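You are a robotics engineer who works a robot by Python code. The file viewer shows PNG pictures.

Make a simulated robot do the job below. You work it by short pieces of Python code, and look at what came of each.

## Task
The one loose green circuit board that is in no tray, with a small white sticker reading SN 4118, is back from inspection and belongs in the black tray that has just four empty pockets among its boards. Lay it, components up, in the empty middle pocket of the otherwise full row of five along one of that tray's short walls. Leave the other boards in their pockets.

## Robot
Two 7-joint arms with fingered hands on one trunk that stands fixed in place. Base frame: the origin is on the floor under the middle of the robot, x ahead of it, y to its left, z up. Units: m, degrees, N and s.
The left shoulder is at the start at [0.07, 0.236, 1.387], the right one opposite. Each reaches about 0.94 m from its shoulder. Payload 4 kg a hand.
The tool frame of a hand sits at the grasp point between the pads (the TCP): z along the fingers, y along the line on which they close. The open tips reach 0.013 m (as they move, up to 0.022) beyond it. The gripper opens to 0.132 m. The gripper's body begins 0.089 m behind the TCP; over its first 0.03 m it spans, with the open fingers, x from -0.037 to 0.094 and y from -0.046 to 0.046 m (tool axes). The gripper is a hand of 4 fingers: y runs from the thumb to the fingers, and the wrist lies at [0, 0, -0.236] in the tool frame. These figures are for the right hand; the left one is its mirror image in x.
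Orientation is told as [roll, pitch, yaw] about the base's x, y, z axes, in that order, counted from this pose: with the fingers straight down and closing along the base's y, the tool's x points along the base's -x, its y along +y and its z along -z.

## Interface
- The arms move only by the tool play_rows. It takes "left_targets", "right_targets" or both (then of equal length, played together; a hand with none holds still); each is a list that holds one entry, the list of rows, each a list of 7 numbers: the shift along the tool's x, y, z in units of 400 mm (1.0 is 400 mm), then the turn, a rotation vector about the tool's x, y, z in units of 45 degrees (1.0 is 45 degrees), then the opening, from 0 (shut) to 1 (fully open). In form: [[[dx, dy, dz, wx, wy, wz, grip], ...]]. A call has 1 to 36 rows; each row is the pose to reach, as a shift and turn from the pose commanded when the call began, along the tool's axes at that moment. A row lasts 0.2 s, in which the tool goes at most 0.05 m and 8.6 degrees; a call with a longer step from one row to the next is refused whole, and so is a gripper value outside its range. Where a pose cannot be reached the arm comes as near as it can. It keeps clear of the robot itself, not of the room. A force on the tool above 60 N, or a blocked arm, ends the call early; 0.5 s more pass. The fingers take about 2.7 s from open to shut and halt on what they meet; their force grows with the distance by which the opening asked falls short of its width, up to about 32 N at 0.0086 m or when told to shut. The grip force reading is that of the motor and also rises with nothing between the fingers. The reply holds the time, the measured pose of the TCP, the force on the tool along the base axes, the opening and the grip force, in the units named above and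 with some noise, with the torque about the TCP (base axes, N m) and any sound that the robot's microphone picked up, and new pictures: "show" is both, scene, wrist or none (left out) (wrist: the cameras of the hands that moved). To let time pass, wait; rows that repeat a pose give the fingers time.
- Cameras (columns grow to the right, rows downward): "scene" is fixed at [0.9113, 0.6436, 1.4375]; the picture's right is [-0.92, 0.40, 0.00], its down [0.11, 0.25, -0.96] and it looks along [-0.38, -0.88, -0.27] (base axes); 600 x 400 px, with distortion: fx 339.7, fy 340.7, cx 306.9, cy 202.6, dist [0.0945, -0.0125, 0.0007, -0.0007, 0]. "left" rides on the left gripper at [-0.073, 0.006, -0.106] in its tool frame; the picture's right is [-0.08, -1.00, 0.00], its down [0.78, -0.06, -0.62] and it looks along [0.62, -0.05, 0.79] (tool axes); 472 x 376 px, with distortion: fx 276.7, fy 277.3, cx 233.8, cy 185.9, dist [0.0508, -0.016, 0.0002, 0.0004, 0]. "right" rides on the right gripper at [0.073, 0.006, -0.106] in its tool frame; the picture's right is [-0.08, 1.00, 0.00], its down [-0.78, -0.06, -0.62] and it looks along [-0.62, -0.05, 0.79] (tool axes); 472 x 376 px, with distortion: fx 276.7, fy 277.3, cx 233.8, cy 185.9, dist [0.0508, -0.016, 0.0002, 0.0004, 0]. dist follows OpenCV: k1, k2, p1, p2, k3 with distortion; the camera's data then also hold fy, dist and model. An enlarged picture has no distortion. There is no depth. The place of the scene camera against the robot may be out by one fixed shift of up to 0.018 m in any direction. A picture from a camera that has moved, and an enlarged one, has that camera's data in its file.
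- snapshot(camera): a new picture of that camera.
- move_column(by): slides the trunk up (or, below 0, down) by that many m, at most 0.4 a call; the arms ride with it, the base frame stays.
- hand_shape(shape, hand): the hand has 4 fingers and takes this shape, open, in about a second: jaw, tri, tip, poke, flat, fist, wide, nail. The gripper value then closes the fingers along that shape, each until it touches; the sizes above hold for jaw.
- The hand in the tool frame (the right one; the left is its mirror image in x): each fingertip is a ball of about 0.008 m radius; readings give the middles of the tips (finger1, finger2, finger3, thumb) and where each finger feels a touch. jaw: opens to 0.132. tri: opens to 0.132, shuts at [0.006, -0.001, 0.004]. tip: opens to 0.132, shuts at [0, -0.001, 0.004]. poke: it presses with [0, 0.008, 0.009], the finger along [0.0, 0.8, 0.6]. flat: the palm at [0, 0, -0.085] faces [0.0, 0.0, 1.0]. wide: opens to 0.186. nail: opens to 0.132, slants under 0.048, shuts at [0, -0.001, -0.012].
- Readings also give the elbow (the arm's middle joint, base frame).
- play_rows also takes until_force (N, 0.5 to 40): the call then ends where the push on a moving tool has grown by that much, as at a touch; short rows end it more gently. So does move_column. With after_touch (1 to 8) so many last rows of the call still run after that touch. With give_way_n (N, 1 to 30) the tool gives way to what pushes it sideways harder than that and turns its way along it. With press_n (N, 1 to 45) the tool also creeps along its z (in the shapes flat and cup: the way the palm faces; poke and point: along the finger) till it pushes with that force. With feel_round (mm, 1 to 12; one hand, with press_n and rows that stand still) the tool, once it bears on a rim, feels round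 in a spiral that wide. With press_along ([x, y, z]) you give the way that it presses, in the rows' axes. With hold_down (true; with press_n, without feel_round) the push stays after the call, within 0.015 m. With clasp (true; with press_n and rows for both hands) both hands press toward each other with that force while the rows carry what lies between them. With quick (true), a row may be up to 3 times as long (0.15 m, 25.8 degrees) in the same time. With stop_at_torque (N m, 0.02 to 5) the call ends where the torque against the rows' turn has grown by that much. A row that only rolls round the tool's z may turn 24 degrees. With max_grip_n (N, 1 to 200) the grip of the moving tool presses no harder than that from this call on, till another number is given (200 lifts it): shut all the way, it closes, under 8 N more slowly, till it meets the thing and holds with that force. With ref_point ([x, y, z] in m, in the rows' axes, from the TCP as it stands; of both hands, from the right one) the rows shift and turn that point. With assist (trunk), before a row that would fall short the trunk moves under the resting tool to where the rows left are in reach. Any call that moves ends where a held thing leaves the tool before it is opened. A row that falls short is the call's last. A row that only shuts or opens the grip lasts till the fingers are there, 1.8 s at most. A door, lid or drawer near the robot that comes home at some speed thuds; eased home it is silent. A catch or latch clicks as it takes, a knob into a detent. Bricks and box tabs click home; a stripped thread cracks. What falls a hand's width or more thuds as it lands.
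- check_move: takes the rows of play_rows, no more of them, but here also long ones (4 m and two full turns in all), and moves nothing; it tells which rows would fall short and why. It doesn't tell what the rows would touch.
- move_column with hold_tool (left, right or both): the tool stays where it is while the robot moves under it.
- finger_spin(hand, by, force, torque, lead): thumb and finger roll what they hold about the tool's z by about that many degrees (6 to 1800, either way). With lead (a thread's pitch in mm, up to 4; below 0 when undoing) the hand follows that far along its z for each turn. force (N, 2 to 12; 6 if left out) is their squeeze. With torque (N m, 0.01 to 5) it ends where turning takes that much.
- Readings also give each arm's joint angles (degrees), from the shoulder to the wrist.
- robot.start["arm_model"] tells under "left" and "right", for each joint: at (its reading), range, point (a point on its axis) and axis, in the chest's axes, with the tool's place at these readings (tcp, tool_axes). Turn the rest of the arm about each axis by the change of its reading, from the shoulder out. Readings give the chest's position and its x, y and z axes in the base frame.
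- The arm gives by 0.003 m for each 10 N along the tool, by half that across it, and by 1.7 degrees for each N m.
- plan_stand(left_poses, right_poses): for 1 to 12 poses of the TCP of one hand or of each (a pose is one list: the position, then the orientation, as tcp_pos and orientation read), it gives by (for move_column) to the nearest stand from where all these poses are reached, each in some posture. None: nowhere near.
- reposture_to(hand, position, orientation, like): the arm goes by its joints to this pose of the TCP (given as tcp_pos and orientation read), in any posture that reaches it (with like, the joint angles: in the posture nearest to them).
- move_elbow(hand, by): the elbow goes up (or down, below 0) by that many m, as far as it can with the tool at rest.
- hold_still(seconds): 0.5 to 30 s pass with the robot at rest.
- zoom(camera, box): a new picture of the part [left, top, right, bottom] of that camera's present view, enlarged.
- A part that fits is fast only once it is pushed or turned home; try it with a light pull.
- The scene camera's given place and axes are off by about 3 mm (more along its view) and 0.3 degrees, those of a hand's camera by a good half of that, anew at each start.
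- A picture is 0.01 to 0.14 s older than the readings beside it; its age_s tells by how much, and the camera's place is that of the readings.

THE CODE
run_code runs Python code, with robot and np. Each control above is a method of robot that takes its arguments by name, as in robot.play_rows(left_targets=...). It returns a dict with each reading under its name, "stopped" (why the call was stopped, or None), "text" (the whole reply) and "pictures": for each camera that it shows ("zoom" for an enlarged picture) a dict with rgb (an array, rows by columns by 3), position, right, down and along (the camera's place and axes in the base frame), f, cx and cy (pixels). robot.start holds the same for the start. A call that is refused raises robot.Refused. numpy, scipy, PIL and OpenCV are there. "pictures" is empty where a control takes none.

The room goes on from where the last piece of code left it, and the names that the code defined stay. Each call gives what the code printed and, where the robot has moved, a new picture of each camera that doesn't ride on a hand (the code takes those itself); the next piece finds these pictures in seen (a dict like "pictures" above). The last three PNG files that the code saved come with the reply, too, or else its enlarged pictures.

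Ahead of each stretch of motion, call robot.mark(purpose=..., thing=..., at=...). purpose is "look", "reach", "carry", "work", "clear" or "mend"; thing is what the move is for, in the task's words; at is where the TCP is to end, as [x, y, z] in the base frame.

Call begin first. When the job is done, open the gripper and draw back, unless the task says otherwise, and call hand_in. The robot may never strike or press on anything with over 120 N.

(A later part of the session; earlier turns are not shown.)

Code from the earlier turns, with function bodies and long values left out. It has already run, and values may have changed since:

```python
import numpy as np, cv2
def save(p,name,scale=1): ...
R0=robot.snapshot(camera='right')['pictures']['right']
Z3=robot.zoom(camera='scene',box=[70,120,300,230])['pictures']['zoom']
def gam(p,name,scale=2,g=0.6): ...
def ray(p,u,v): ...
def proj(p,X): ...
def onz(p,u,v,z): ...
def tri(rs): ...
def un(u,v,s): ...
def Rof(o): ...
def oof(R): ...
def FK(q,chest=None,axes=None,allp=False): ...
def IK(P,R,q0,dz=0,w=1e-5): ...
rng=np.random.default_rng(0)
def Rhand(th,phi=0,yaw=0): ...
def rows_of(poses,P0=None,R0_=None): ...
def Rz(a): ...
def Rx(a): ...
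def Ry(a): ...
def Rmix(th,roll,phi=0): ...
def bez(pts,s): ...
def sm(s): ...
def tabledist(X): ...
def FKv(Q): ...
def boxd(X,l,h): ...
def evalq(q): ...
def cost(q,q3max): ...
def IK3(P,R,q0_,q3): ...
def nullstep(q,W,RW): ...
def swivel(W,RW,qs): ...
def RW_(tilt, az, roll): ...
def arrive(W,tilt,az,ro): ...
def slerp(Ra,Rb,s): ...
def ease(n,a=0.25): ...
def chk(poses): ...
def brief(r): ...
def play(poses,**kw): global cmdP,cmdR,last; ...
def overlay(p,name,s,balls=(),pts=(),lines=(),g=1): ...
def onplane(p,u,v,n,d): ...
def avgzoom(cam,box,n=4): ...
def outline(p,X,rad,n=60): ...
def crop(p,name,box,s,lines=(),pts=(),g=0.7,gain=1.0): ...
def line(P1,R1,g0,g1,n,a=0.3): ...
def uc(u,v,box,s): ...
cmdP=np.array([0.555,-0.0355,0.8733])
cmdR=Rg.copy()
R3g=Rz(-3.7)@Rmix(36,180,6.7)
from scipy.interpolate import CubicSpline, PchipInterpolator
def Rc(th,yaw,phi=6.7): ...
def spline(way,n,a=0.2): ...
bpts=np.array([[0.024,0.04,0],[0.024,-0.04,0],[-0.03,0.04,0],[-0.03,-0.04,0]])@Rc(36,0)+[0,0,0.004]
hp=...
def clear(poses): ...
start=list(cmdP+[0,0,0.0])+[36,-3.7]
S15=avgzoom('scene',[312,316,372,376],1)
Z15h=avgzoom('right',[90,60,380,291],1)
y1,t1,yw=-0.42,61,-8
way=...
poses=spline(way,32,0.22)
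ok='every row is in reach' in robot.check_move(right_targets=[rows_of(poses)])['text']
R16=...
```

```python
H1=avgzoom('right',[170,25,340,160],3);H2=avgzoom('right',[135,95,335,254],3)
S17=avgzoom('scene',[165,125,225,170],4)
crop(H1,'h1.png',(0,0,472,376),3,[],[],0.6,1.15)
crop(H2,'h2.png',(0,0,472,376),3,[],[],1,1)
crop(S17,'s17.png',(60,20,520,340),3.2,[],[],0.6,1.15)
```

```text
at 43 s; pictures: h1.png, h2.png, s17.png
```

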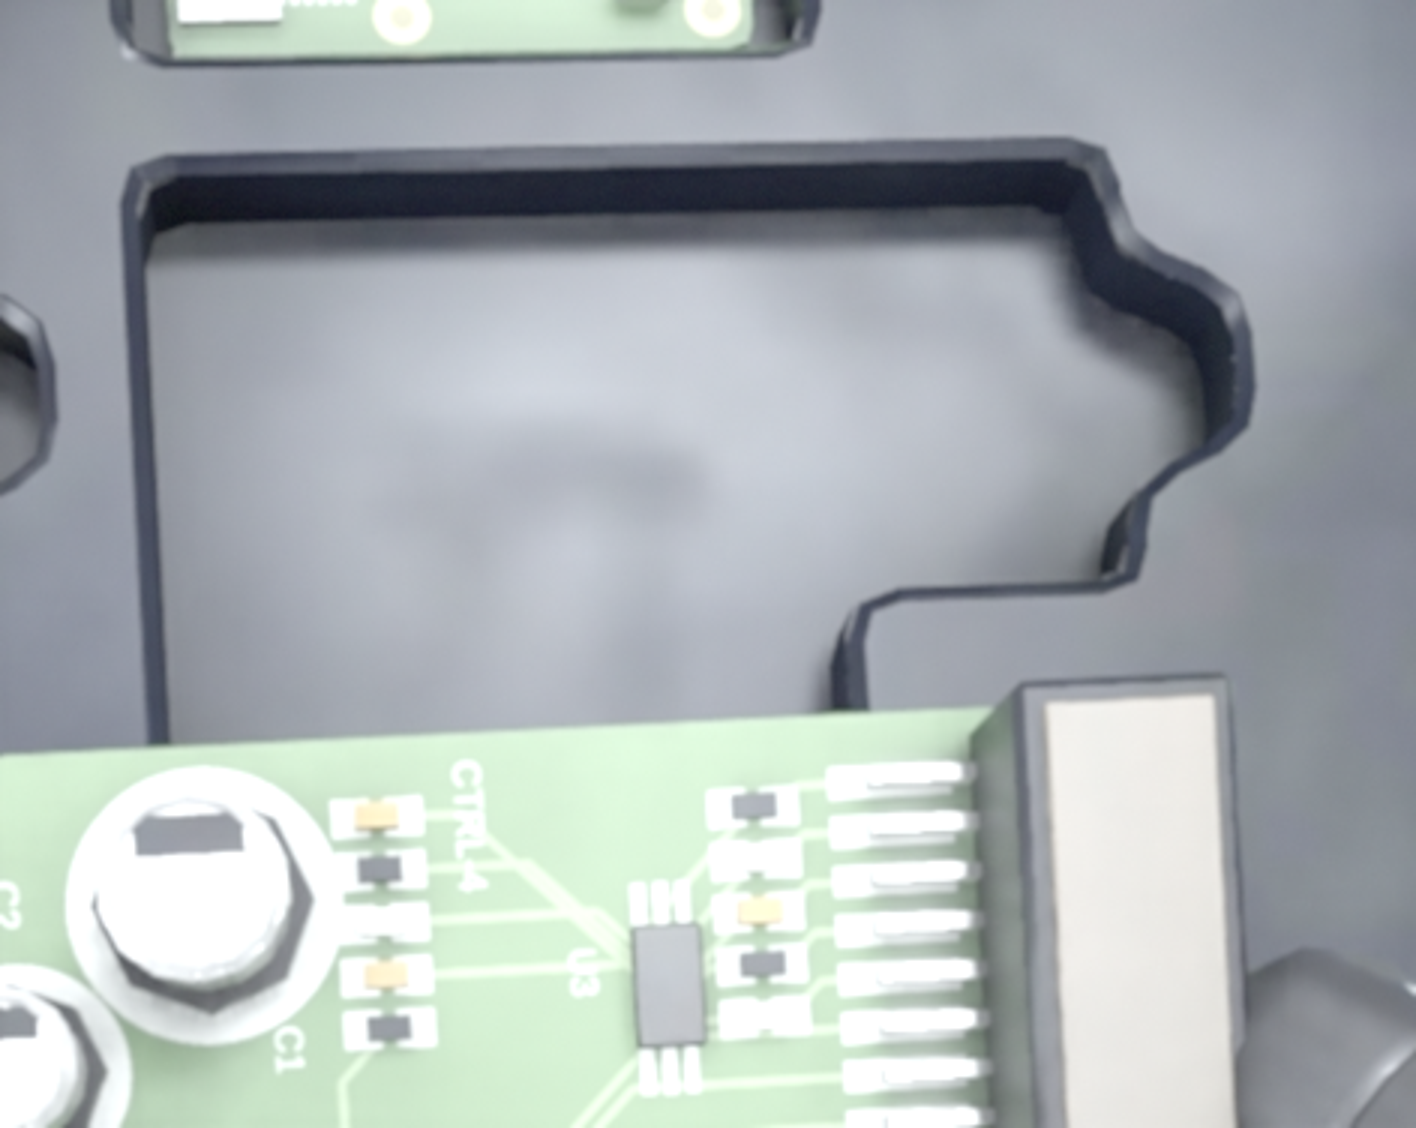

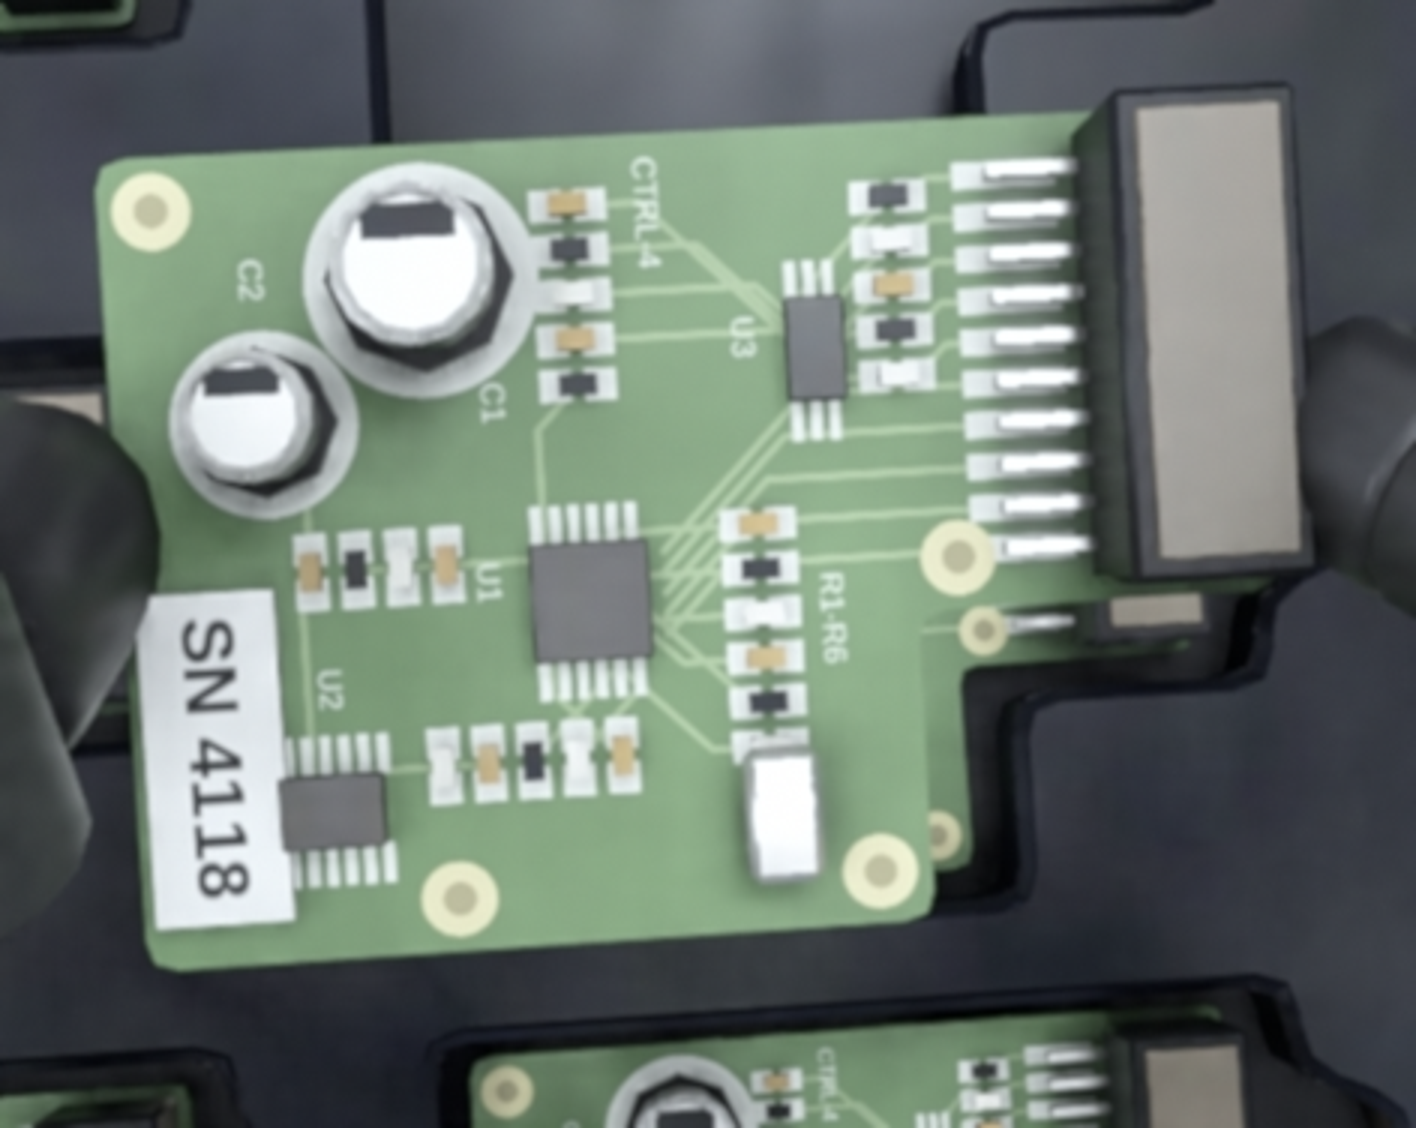

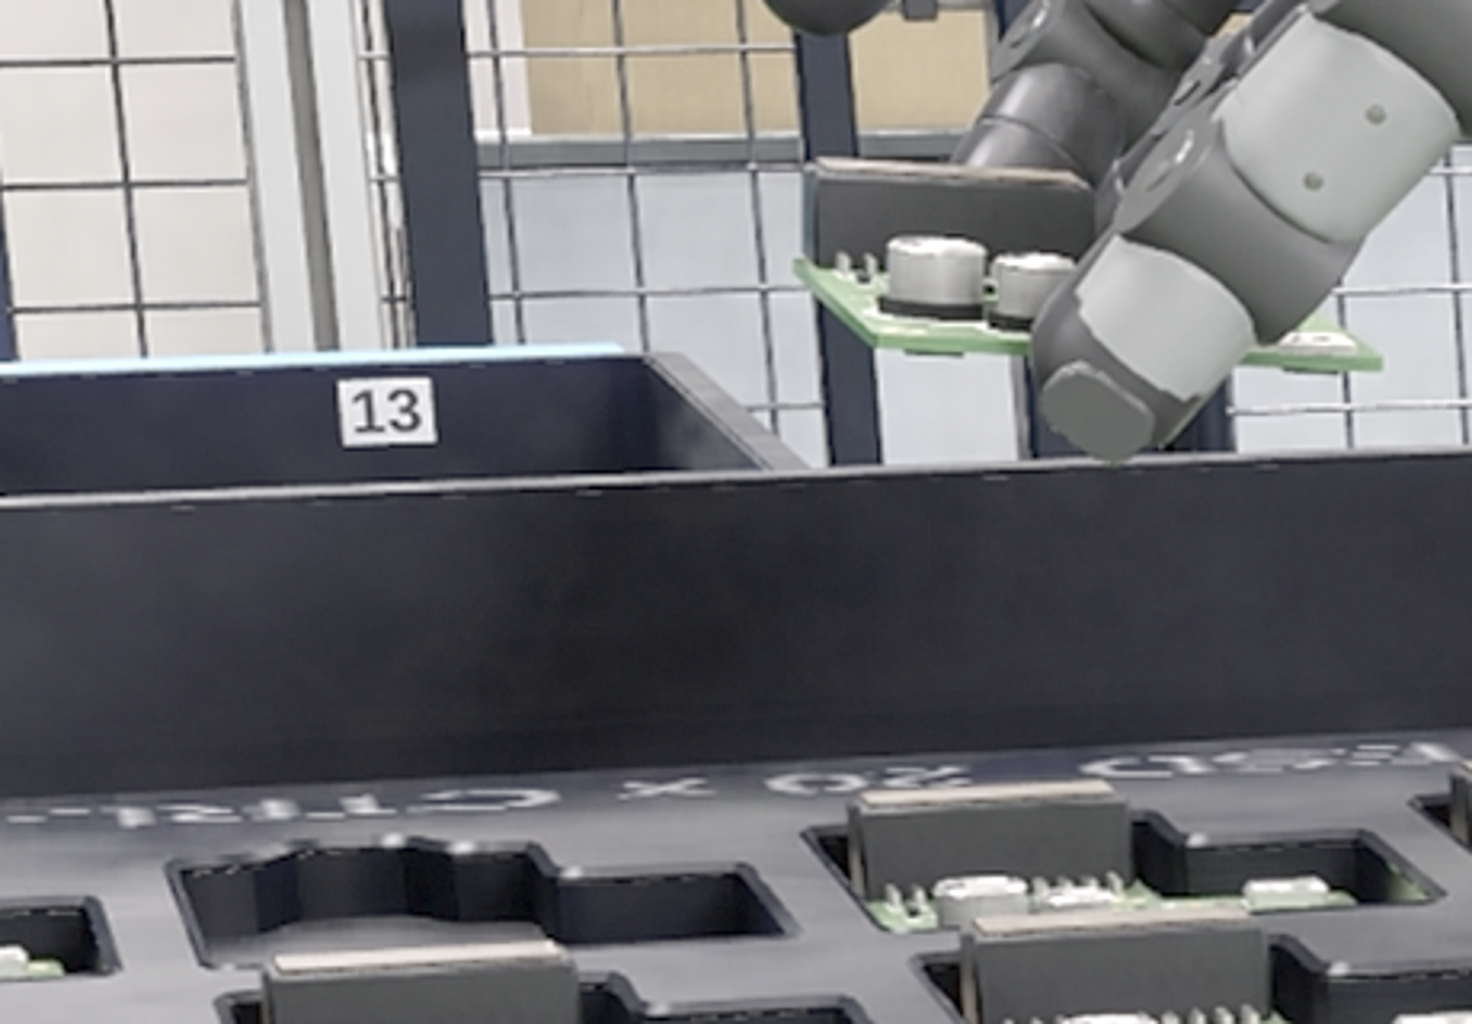

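```python
b17=(60,20);K={}
for n,a,H,b in [('c1',(876,333),H2,(96,160)),('c2',(1382,354),H2,(150,972)),('t1',(820,158),H2,(1280,100)),('t2',(1068,171),H2,(1300,550)),
  ('pXY',(203,968),H1,(120,157)),('pTabX',(163,860),H1,(1105,137)),('pTab',(543,843),H1,(1138,590)),('pIn',(565,868),H1,(862,601)),('nconn',(1105,783),H2,(1202,622))]:
    K[n],e=tri([ray(S17,*uc(*a,b17,3.2)),ray(H,*un(*b,3))]);print(n,K[n],np.round(e,4))
zt=np.mean([K[k][2] for k in ('pXY','pTabX','pTab','pIn')]);print('insert top',zt)
for n,(u,v),dz in [('far top a',(200,156),0),('far top b',(1050,139),0),('far in a',(200,177),-0.0012),('far in b',(1050,160),-0.0012),('far floor a',(200,223),-0.009),('far floor b',(1030,206),-0.009),
    ('+y top a',(123,230),0),('+y top b',(147,730),0),('+y in a',(143,270),-0.0012),('+y in b',(168,730),-0.0012),('tab top',(1143,540),0),('tab floor',(1103,560),-0.009),('step top',(866,690),0),('step floor',(832,690),-0.009),('tabside top',(1000,596),0),('tabside in',(1000,586),-0.0012)]:
    print(n,onz(H1,*un(u,v,3),zt+dz))
# board outline in its own (tilted) plane
nb=Rc(41,0)@(Rc(36,0).T@np.array([0,0,1.]));d0=nb@(K['c1']+K['c2']+K['t1']+K['t2']-2*0.0113*nb)/4
Bo={n:onplane(H2,*un(u,v,3),nb,d0) for n,(u,v) in dict(c1=(96,160),c2=(150,972),c3=(936,920),c4=(919,616),e5=(1080,111)).items()}
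print(Bo);print('yaw',np.degrees(np.arctan2(*(Bo['c1']-Bo['e5'])[:2])),np.degrees(np.arctan2(*(Bo['c2']-Bo['c3'])[:2])),np.degrees(np.arctan2(*(Bo['c1']-Bo['c2'])[1::-1])))
print('wall',onz(R16,*un(1003,50,2.6),zt),onz(R16,*un(1035,400,2.6),zt),'rim in',onz(R16,*un(1133,50,2.6),zt+0.0337),onz(R16,*un(1150,250,2.6),zt+0.0337))
print('nail bottom',onplane(S17,*uc(1112,462,b17,3.2),[0,1,0],K['c1'][1]+0.013))
```

```text
c1 [ 0.7955 -0.4422  1.3458] [0.0024 0.0024]
c2 [ 0.7427 -0.4421  1.3408] [0.0024 0.0024]
t1 [ 0.792  -0.515   1.3596] [0.0025 0.0025]
t2 [ 0.7651 -0.5154  1.3568] [0.0025 0.0025]
pXY [ 0.868  -0.455   1.2806] [0.0019 0.0019]
pTabX [ 0.8676 -0.5401  1.2812] [0.0021 0.0021]
pTab [ 0.8269 -0.5401  1.2807] [0.0026 0.0026]
pIn [ 0.8266 -0.5159  1.281 ] [0.0027 0.0027]
nconn [ 0.7644 -0.533   1.2845] [0.0029 0.0029]
insert top 1.2808789348970975
far top a [ 0.87   -0.462   1.2809]
far top b [ 0.8701 -0.5359  1.2809]
far in a [ 0.8689 -0.4618  1.2797]
far in b [ 0.8689 -0.5362  1.2797]
far floor a [ 0.8691 -0.4612  1.2719]
far floor b [ 0.8691 -0.5366  1.2719]
+y top a [ 0.8637 -0.4551  1.2809]
+y top b [ 0.8205 -0.455   1.2809]
+y in a [ 0.8608 -0.4565  1.2797]
+y in b [ 0.8208 -0.4566  1.2797]
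tab top [ 0.834  -0.5415  1.2809]
tab floor [ 0.8359 -0.541   1.2719]
step top [ 0.8217 -0.5163  1.2809]
step floor [ 0.8248 -0.5153  1.2719]
tabside top [ 0.8295 -0.5285  1.2809]
tabside in [ 0.8308 -0.529   1.2797]
{'c1': array([ 0.7975, -0.4427,  1.3471]), 'c2': array([ 0.7453, -0.4428,  1.3426]), 'c3': array([ 0.7453, -0.4946,  1.3426]), 'c4': array([ 0.7656, -0.4944,  1.3443]), 'e5': array([ 0.7984, -0.5069,  1.3472])}
yaw -0.7371547861631059 0.024238325940178808 0.1976704894911194
wall [ 0.8841 -0.6032  1.2809] [ 0.7846 -0.6044  1.2809] rim in [ 0.861  -0.6113  1.3146] [ 0.8134 -0.6112  1.3146]
nail bottom [ 0.7714 -0.4292  1.3318]
at 43 s; pictures: none, as the robot has not moved
```

```python
Rnow=cmdR.copy();Tnow=H2['position']-Rnow@np.array([0.073,0.006,-0.106]);print('tcp from camera',Tnow,'cmd',cmdP)
Bt={k:Rnow.T@(v-[0,0,0.0013]-Tnow) for k,v in Bo.items()}
nail_t=Rnow.T@(np.array([0.7735,-0.4295,1.3318])-Tnow)
Rf=Rc(36,0,5.7)
c1,c2=Rf@Bt['c1'],Rf@Bt['c2']
Tf=np.array([0.8398-(c1[0]+c2[0])/2,-0.4593-c1[1],zt+0.001-(Rf@nail_t)[2]])
print(Tf,{k:Tf+Rf@v for k,v in Bt.items()},'f3',Tf+Rf@np.array([-0.0225,0.0834,0.0017]))
Pfin=cmdP+(Tf-Tnow);print(Pfin)
Pa=Pfin+[0,0,0.010];P0=cmdP.copy()
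ctrl=[P0,[Pa[0]-0.01,Pa[1]+0.003,P0[2]+0.002],Pa+[0,0,0.02],Pa]
poses=[(bez(ctrl,s),slerp(Rnow,Rf,sm(s)),0.0) for s in ease(12,0.35)]
chk(poses+[(Pfin,Rf,0.0)])
if 'every row is in reach' in robot.check_move(right_targets=[rows_of(poses+[(Pfin,Rf,0.0)])])['text']:
    r=play(poses)
    H3=avgzoom('right',[110,75,360,274],3);S18=avgzoom('scene',[150,135,210,180],4)
    crop(H3,'h3.png',(0,0,472,376),3,[],[],0.6,1.1)
    crop(S18,'s18.png',(60,20,520,340),3.2,[],[],0.6,1.15)
```

```text
tcp from camera [ 0.7718 -0.4794  1.3461] cmd [ 0.775 -0.48   1.345]
[ 0.8401 -0.4958  1.2954] {'c1': array([ 0.866 , -0.4593,  1.2936]), 'c2': array([ 0.8136, -0.4589,  1.2936]), 'c3': array([ 0.813 , -0.5106,  1.2927]), 'c4': array([ 0.8334, -0.5107,  1.2927]), 'e5': array([ 0.8662, -0.5236,  1.2924])} f3 [ 0.8229 -0.5802  1.2892]
[ 0.8432 -0.4964  1.2943]
max step 0.0137 0.96
every row is in reach
right fingertips at the last pose, as now bent (base frame): [[0.858, -0.583, 1.319], [0.843, -0.537, 1.295], [0.823, -0.58, 1.289], [0.843, -0.449, 1.287]]
stopped None t 46.5
   right_tcp_pos [0.8406, -0.4955, 1.3059]
   right_orientation [6.8, 35.9, -176.0]
   right_wrist_force [-0.4, -0.4, -0.6]
   right_wrist_torque [0.01, 0.0, 0.0]
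   right_gripper_width 0.0705
   right_grip_force 16.1
   right_shape tip
   right_fingertips [[0.0226, 0.0892, -0.0006], [0.0003, 0.0412, 0.0049], [-0.0225, 0.0834, 0.0017], [-0.0007, -0.0469, 0.0044]]
   right_touch [None, [-0.0004, 0.0368, 0.0049], None, [-0.0007, -0.0408, 0.0039]]
   right_joint angles [83.7, 12.9, 14.8, 34.6, 38.3, -79.2, 29.4]
   right_elbow [0.4071, -0.3211, 1.3784]
   right joints allow a turn about the tool's z of [160.0, -290.0]
   trunk travel left (down, up) [-0.866, 0.074]
   chest position [0.0055, -0.0029, 1.3852]
   err [-0.0026  0.0009  0.0016] [ 0.1962 -0.0919  0.0094]
at 47 s; pictures: scene, h3.png, s18.png
```

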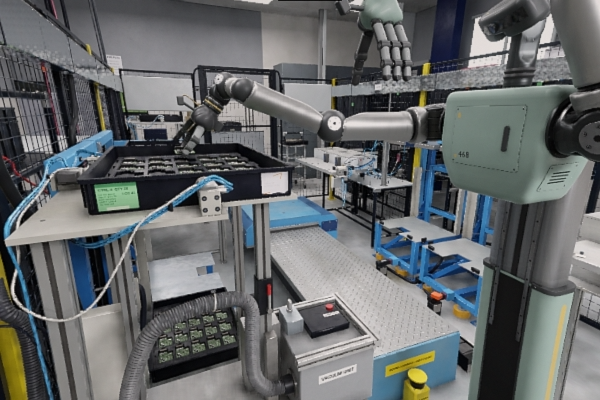

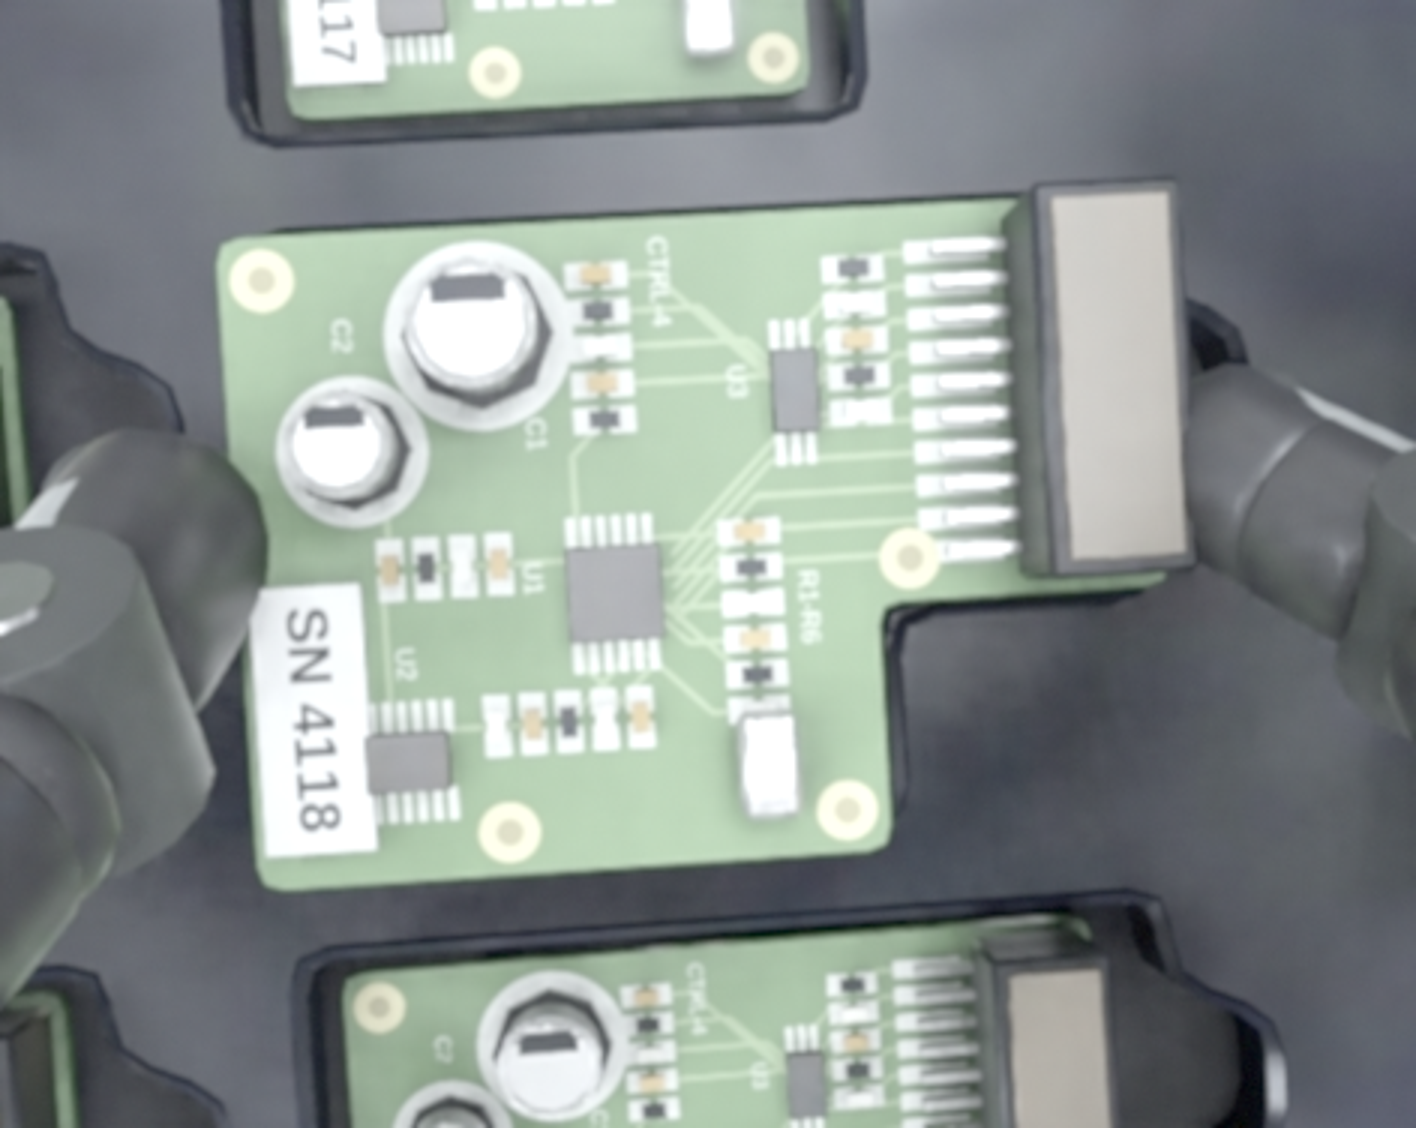

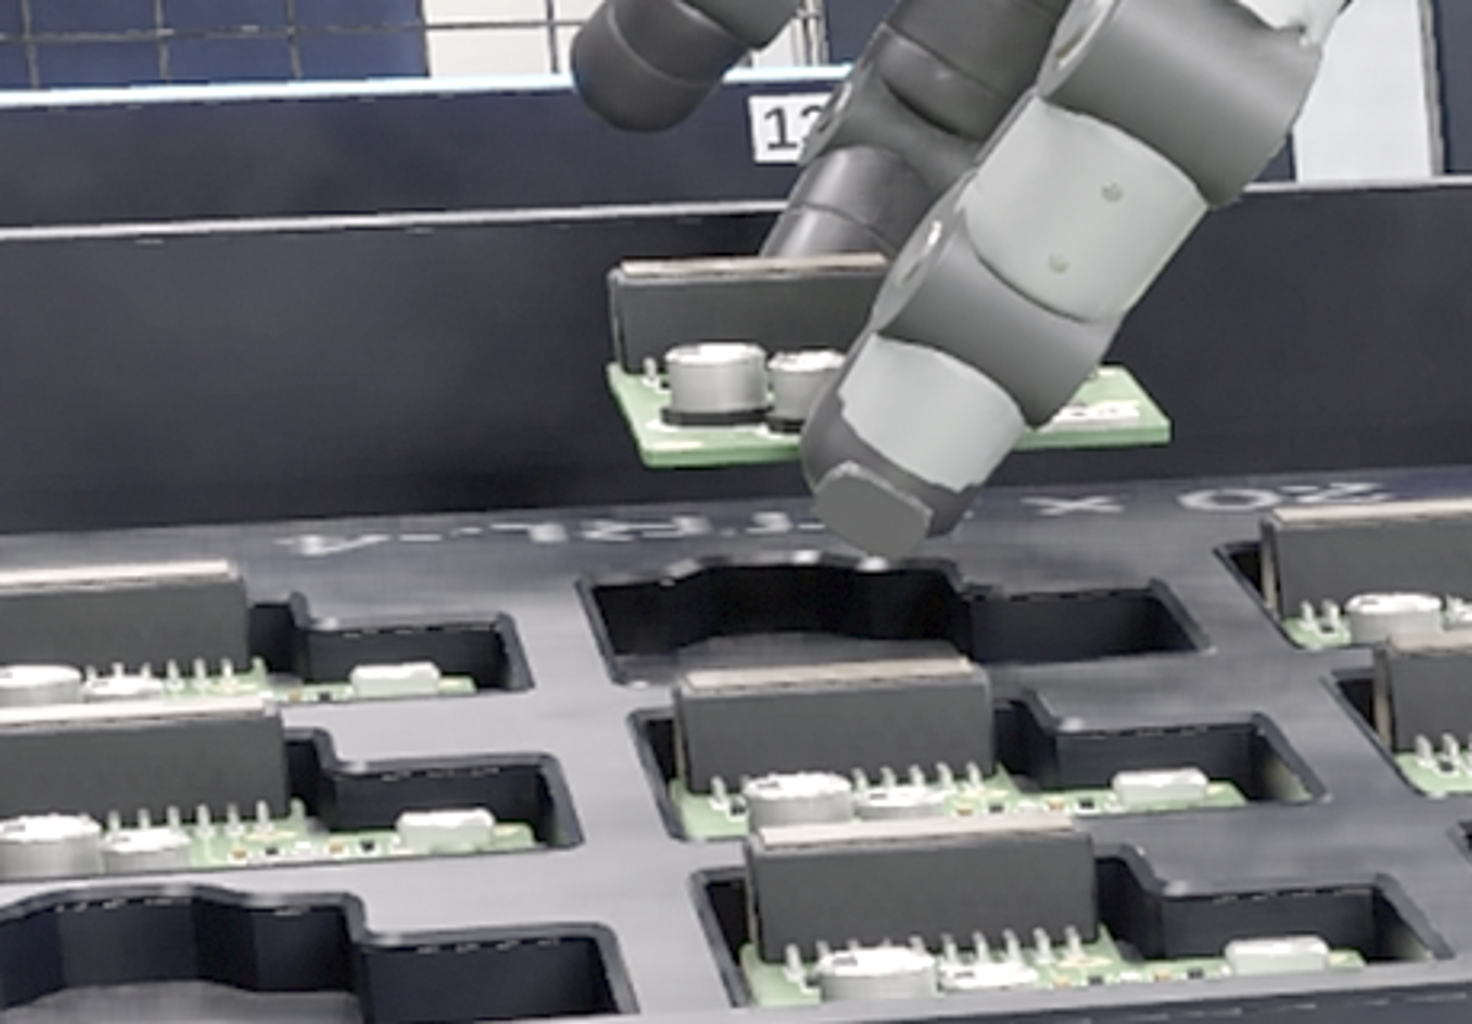

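```python
for n,a,b in [('c1',(645,450),(215,238)),('c2',(1170,422),(262,895)),('t1',(622,262),(1168,190)),('c3',(1125,366),(892,850))]:
    K[n],e=tri([ray(S18,*uc(*a,b17,3.2)),ray(H3,*un(*b,3))]);print(n,K[n],np.round(e,4))
zbb=(K['c1'][2]+K['c2'][2])/2
for n,(u,v),z in [('c1',(215,238),zbb),('c2',(262,895),zbb),('c3',(892,850),zbb-0.0009),('c4',(883,606),zbb-0.0009),('e5',(1010,199),zbb-0.001),
   ('far top a',(300,229),zt),('far top b',(1000,194),zt),('step top',(907,750),zt),('tabside top',(1020,604),zt),
   ('nb4 near',(550,135),zt),('nb4 +y',(222,50),zt),('nb4 step',(866,50),zt),('nb2 far',(700,917),zt),('nb2 +y',(298,1050),zt),('notch next',(186,430),zt)]:
    print(n,onz(H3,*un(u,v,3),z))
print('nail',onplane(S18,*uc(888,559,b17,3.2),[0,1,0],K['c1'][1]+0.013))
print('scene: pocket near corners',onplane(S18,*uc(612,683,b17,3.2),[0,1,0],-0.455),onplane(S18,*uc(1212,651,b17,3.2),[0,1,0],-0.455))
print('scene: board corners',onplane(S18,*uc(645,450,b17,3.2),[0,1,0],K['c1'][1]),onplane(S18,*uc(1170,422,b17,3.2),[0,1,0],K['c2'][1]))
```

```text
c1 [ 0.8631 -0.4587  1.3047] [0.0025 0.0025]
c2 [ 0.81   -0.4581  1.3039] [0.003 0.003]
t1 [ 0.8602 -0.5306  1.3173] [0.0024 0.0024]
c3 [ 0.8098 -0.5096  1.3043] [0.0033 0.0033]
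c1 [ 0.8657 -0.4586  1.3043]
c2 [ 0.8131 -0.4585  1.3043]
c3 [ 0.8129 -0.5099  1.3034]
c4 [ 0.8331 -0.5103  1.3034]
e5 [ 0.8658 -0.5228  1.3033]
far top a [ 0.8715 -0.461   1.2809]
far top b [ 0.8714 -0.5277  1.2809]
step top [ 0.8185 -0.5155  1.2809]
tabside top [ 0.8319 -0.5274  1.2809]
nb4 near [ 0.8791 -0.485   1.2809]
nb4 +y [ 0.8885 -0.455   1.2809]
nb4 step [ 0.8857 -0.5156  1.2809]
nb2 far [ 0.8037 -0.4945  1.2809]
nb2 +y [ 0.7938 -0.4553  1.2809]
notch next [ 0.8533 -0.4491  1.2809]
nail [ 0.8382 -0.4457  1.2929]
scene: pocket near corners [ 0.8665 -0.455   1.28  ] [ 0.805  -0.455   1.2798]
scene: board corners [ 0.8607 -0.4587  1.3041] [ 0.8071 -0.4581  1.3045]
at 47 s; pictures: none, as the robot has not moved
```

```python
P1=cmdP+[0.0017,-0.0006,-0.0133]
robot.mark(purpose='carry',thing='circuit board SN 4118',at=[float(x) for x in P1])
r=play(line(P1,Rf,0,0,6,0.45)+[(P1,Rf,0.0)],until_force=2.5)
H4=avgzoom('right',[110,75,360,274],2);S19=avgzoom('scene',[150,135,210,180],3)
crop(H4,'h4.png',(0,0,472,376),3,[],[],0.6,1.1)
crop(S19,'s19.png',(60,20,520,340),3.2,[],[],0.6,1.15)
```

```text
stopped stopped in row 7 (right hand): the force on the tool changed by as much as was asked; the commanded pose now lies on the row's line, as far along as the tool got t 48.6
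   right_tcp_pos [0.8404, -0.4967, 1.2929]
   right_orientation [6.6, 36.0, -176.1]
   right_wrist_force [0.5, -0.6, 1.8]
   right_wrist_torque [0.11, 0.01, -0.01]
   right_gripper_width 0.0702
   right_grip_force 16.0
   right_shape tip
   right_fingertips [[0.0226, 0.0892, -0.0006], [0.0003, 0.0412, 0.0049], [-0.0225, 0.0834, 0.0017], [-0.0007, -0.0469, 0.0044]]
   right_touch [None, [0.0, 0.0365, 0.0053], None, [-0.0009, -0.0414, 0.0045]]
   right_joint angles [82.5, 12.6, 16.0, 35.1, 38.0, -78.3, 29.2]
   right_elbow [0.4076, -0.3193, 1.3728]
   right joints allow a turn about the tool's z of [160.0, -290.0]
   trunk travel left (down, up) [-0.866, 0.074]
   chest position [0.0052, -0.0029, 1.3852]
   err [-0.0045  0.0003  0.0019] [ 0.3646 -0.1805  0.0268]
at 49 s; pictures: scene, h4.png, s19.png
```

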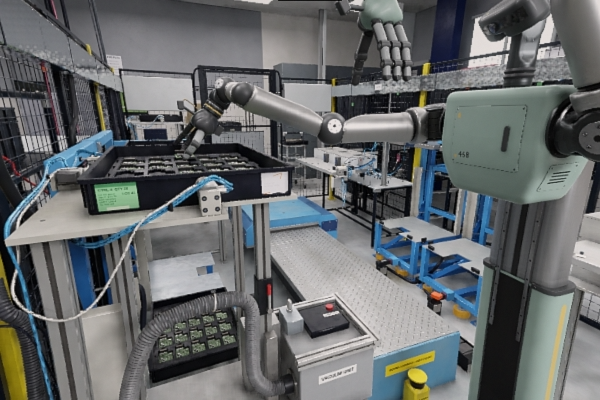

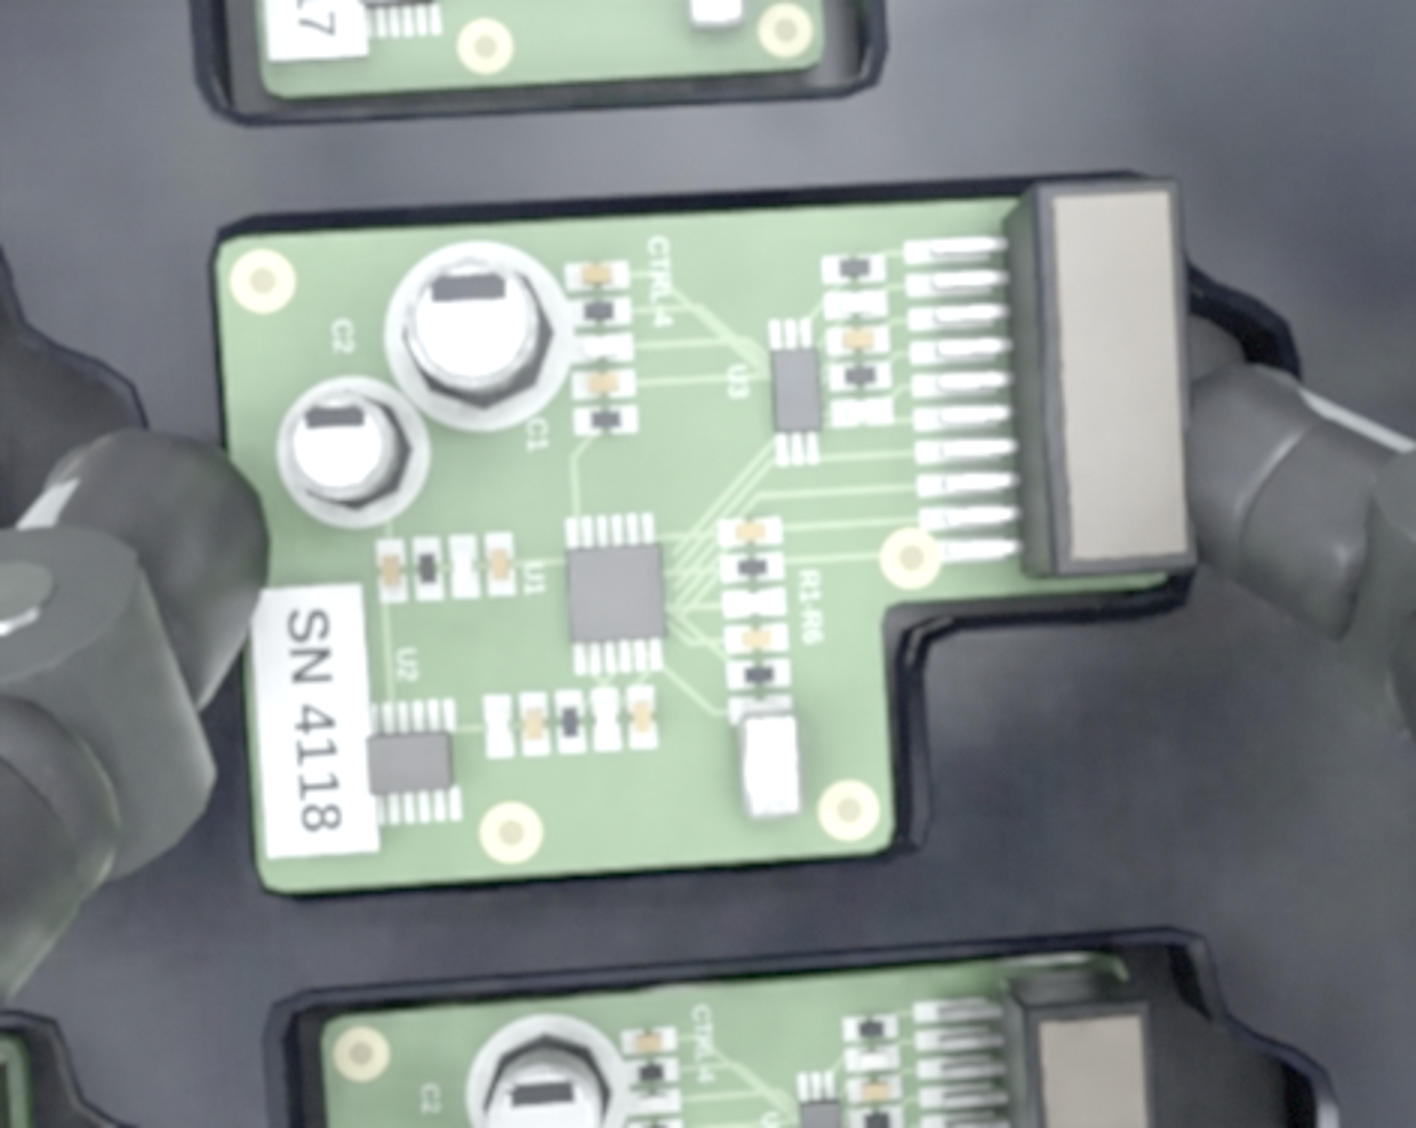

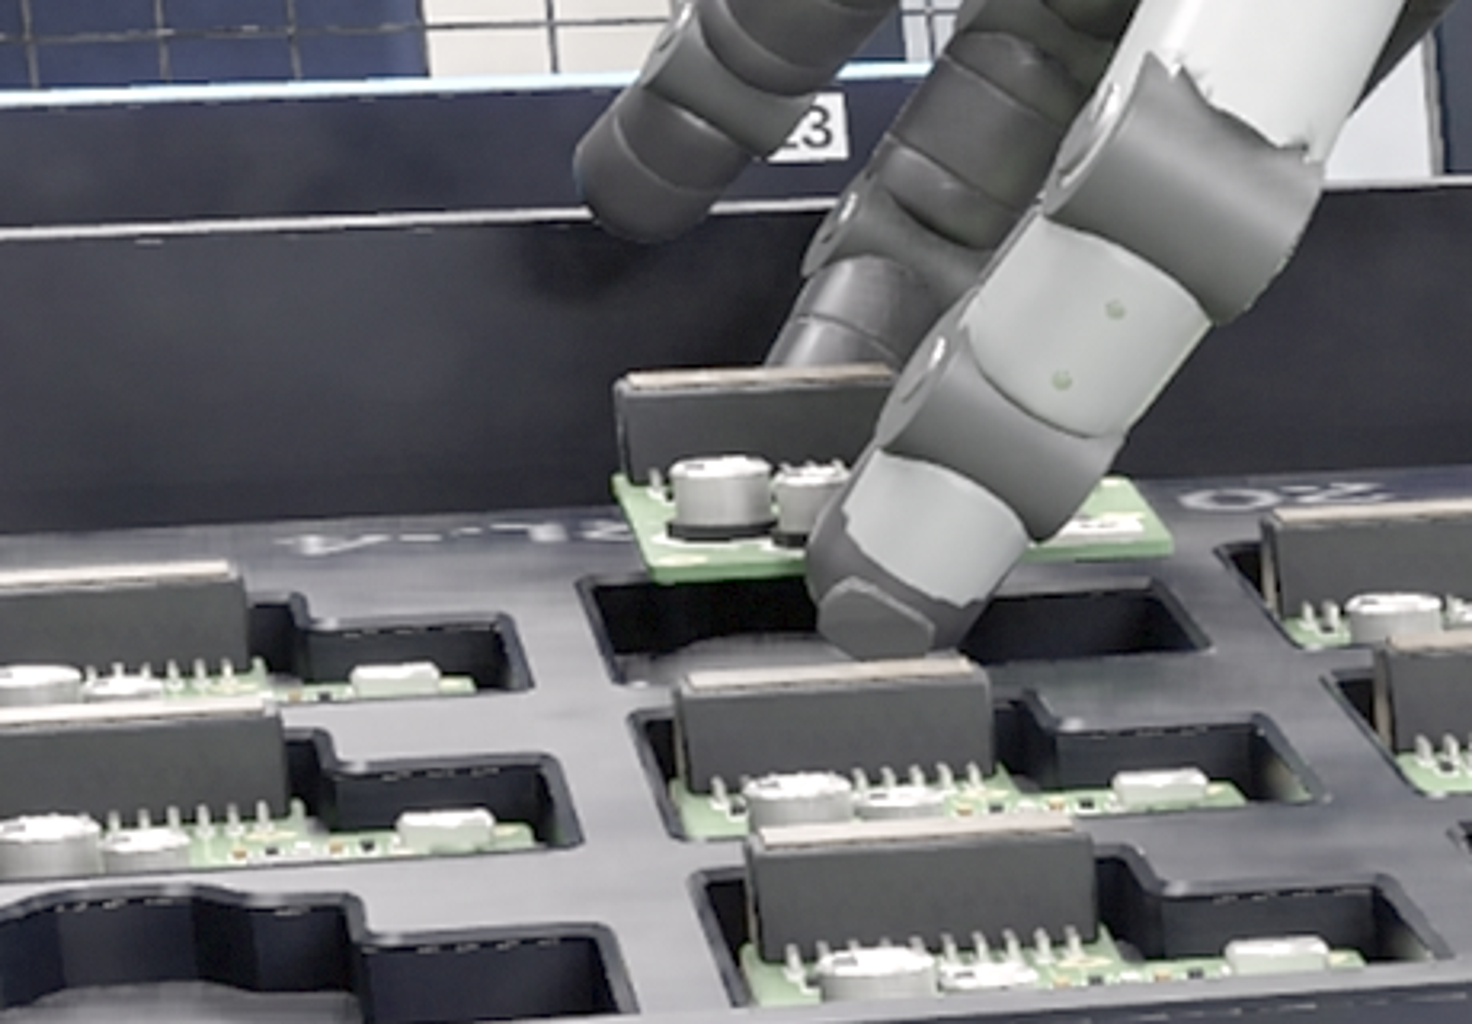

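```python
for n,a,b in [('c1',(652,566),(216,238)),('c2',(1173,537),(263,895))]:
    K[n],e=tri([ray(S19,*uc(*a,b17,3.2)),ray(H4,*un(*b,3))]);print(n,K[n],np.round(e,4))
zbb=(K['c1'][2]+K['c2'][2])/2
for n,(u,v),z in [('c1',(216,238),zbb),('c2',(263,895),zbb),('c3',(893,850),zbb-0.0009),('c4',(884,606),zbb-0.0009),('e5',(1010,199),zbb-0.001),
   ('far top a',(300,214),zt),('far top b',(1000,177),zt),('near top a',(320,898),zt),('near top b',(880,856),zt),('step top',(927,750),zt),('tabside top',(1020,626),zt),('+y top',(211,300),zt),('+y top b',(243,800),zt),('tab top',(1190,590),zt)]:
    print(n,onz(H4,*un(u,v,3),z))
print('scene: board corners',onplane(S19,*uc(652,566,b17,3.2),[0,1,0],K['c1'][1]),onplane(S19,*uc(1173,537,b17,3.2),[0,1,0],K['c2'][1]))
```

```text
c1 [ 0.8638 -0.4595  1.2922] [0.0027 0.0027]
c2 [ 0.8106 -0.459   1.2914] [0.0029 0.0029]
c1 [ 0.8667 -0.4595  1.2918]
c2 [ 0.8136 -0.4595  1.2918]
c3 [ 0.8134 -0.5112  1.2909]
c4 [ 0.8338 -0.5117  1.2909]
e5 [ 0.8667 -0.5242  1.2908]
far top a [ 0.8709 -0.4643  1.2809]
far top b [ 0.871  -0.526   1.2809]
near top a [ 0.811  -0.4618  1.2809]
near top b [ 0.8112 -0.5116  1.2809]
step top [ 0.8204 -0.5164  1.2809]
tabside top [ 0.831  -0.5255  1.2809]
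+y top [ 0.8639 -0.4561  1.2809]
+y top b [ 0.8201 -0.4557  1.2809]
tab top [ 0.8332 -0.5411  1.2809]
scene: board corners [ 0.8612 -0.4595  1.2917] [ 0.8077 -0.459   1.2919]
at 49 s; pictures: none, as the robot has not moved
```

```python
cmdP=P1.copy()+[0,0,0.0003];cmdR=Rf.copy()
P2=cmdP+[0.0014,-0.0002,0.0006]
r=play([(P2,Rf,0.0)]*2)
robot.mark(purpose='clear',thing='circuit board SN 4118',at=[float(x) for x in P2])
r=play([(P2,Rf,0.64)])
print(r['text'])
H5=avgzoom('right',[110,75,360,274],1);S20=avgzoom('scene',[150,135,210,180],1)
crop(H5,'h5.png',(0,0,472,376),3,[],[],0.6,1.1)
crop(S20,'s20.png',(60,20,520,340),3.2,[],[],0.6,1.15)
```

```text
stopped None t 49.3
   right_tcp_pos [0.8429, -0.4962, 1.2932]
   right_orientation [6.7, 35.9, -176.0]
   right_wrist_force [-0.1, 0.4, 0.2]
   right_wrist_torque [0.02, -0.01, -0.01]
   right_gripper_width 0.0702
   right_grip_force 16.2
   right_shape tip
   right_fingertips [[0.0226, 0.0892, -0.0006], [0.0003, 0.0412, 0.0049], [-0.0225, 0.0834, 0.0017], [-0.0007, -0.0469, 0.0044]]
   right_touch [None, [-0.0011, 0.0367, 0.0055], None, [0.0002, -0.0407, 0.0042]]
   right_joint angles [82.9, 12.7, 16.0, 34.3, 37.6, -77.9, 29.5]
   right_elbow [0.4062, -0.3188, 1.3766]
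   right joints allow a turn about the tool's z of [160.0, -290.0]
   trunk travel left (down, up) [-0.866, 0.074]
   chest position [0.0055, -0.003, 1.3852]
   err [-0.0034  0.001   0.0013] [ 0.277  -0.0861  0.0679]
stopped None t 51.0
   right_tcp_pos [0.8429, -0.496, 1.2935]
   right_orientation [6.9, 35.9, -175.9]
   right_wrist_force [0.8, 0.2, 0.4]
   right_mean force [-0.07, -0.04, -0.15]
   right_wrist_torque [-0.02, 0.02, 0.0]
   right_gripper_width 0.0854
   right_grip_force 0.1
   right_shape tip
   right_fingertips [[0.0232, 0.1007, -0.0099], [-0.0001, 0.0505, 0.0052], [-0.0236, 0.1019, -0.0129], [-0.0005, -0.0516, 0.0034]]
   right_joint angles [82.9, 12.7, 15.9, 34.3, 37.6, -77.9, 29.5]
   right_elbow [0.4062, -0.3188, 1.3766]
   right joints allow a turn about the tool's z of [160.0, -290.0]
   trunk travel left (down, up) [-0.866, 0.074]
   chest position [0.0054, -0.0029, 1.3852]
   err [-0.0034  0.0012  0.0016] [ 0.1154 -0.0975  0.0508]
t: 51.0
left_tcp_pos: [0.4845, 0.0083, 1.4937]
left_orientation: [0.1, 0.1, -0.2]
left_wrist_force: [0.6, -0.5, -0.2]
left_mean force: [0.25, -0.2, -0.03]
left_wrist_torque: [0.0, -0.01, 0.0]
left_gripper_width: 0.1319
left_grip_force: 0.0
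left_shape: jaw
left_fingertips: [[-0.0229, 0.0741, 0.0047], [0.0001, 0.0737, 0.0052], [0.0232, 0.0745, 0.0049], [-0.0004, -0.076, 0.0038]]
left_joint angles: [163.4, -12.7, -144.2, 69.1, -68.5, 90.1, -120.9]
left_elbow: [0.1891, 0.1421, 1.7005]
right_tcp_pos: [0.8429, -0.496, 1.2935]
right_orientation: [6.9, 35.9, -175.9]
right_wrist_force: [0.8, 0.2, 0.4]
right_mean force: [-0.07, -0.04, -0.15]
right_wrist_torque: [-0.02, 0.02, 0.0]
right_gripper_width: 0.0854
right_grip_force: 0.1
right_shape: tip
right_fingertips: [[0.0232, 0.1007, -0.0099], [-0.0001, 0.0505, 0.0052], [-0.0236, 0.1019, -0.0129], [-0.0005, -0.0516, 0.0034]]
right_joint angles: [82.9, 12.7, 15.9, 34.3, 37.6, -77.9, 29.5]
right_elbow: [0.4062, -0.3188, 1.3766]
right joints allow a turn about the tool's z of: [160.0, -290.0]
trunk travel left (down, up): [-0.866, 0.074]
chest position: [0.0054, -0.0029, 1.3852]
chest axes: [[1.0, 0.0, -0.004], [0.0, 1.0, 0.0015], [0.004, -0.0015, 1.0]]
at 51 s; pictures: scene, h5.png, s20.png
```

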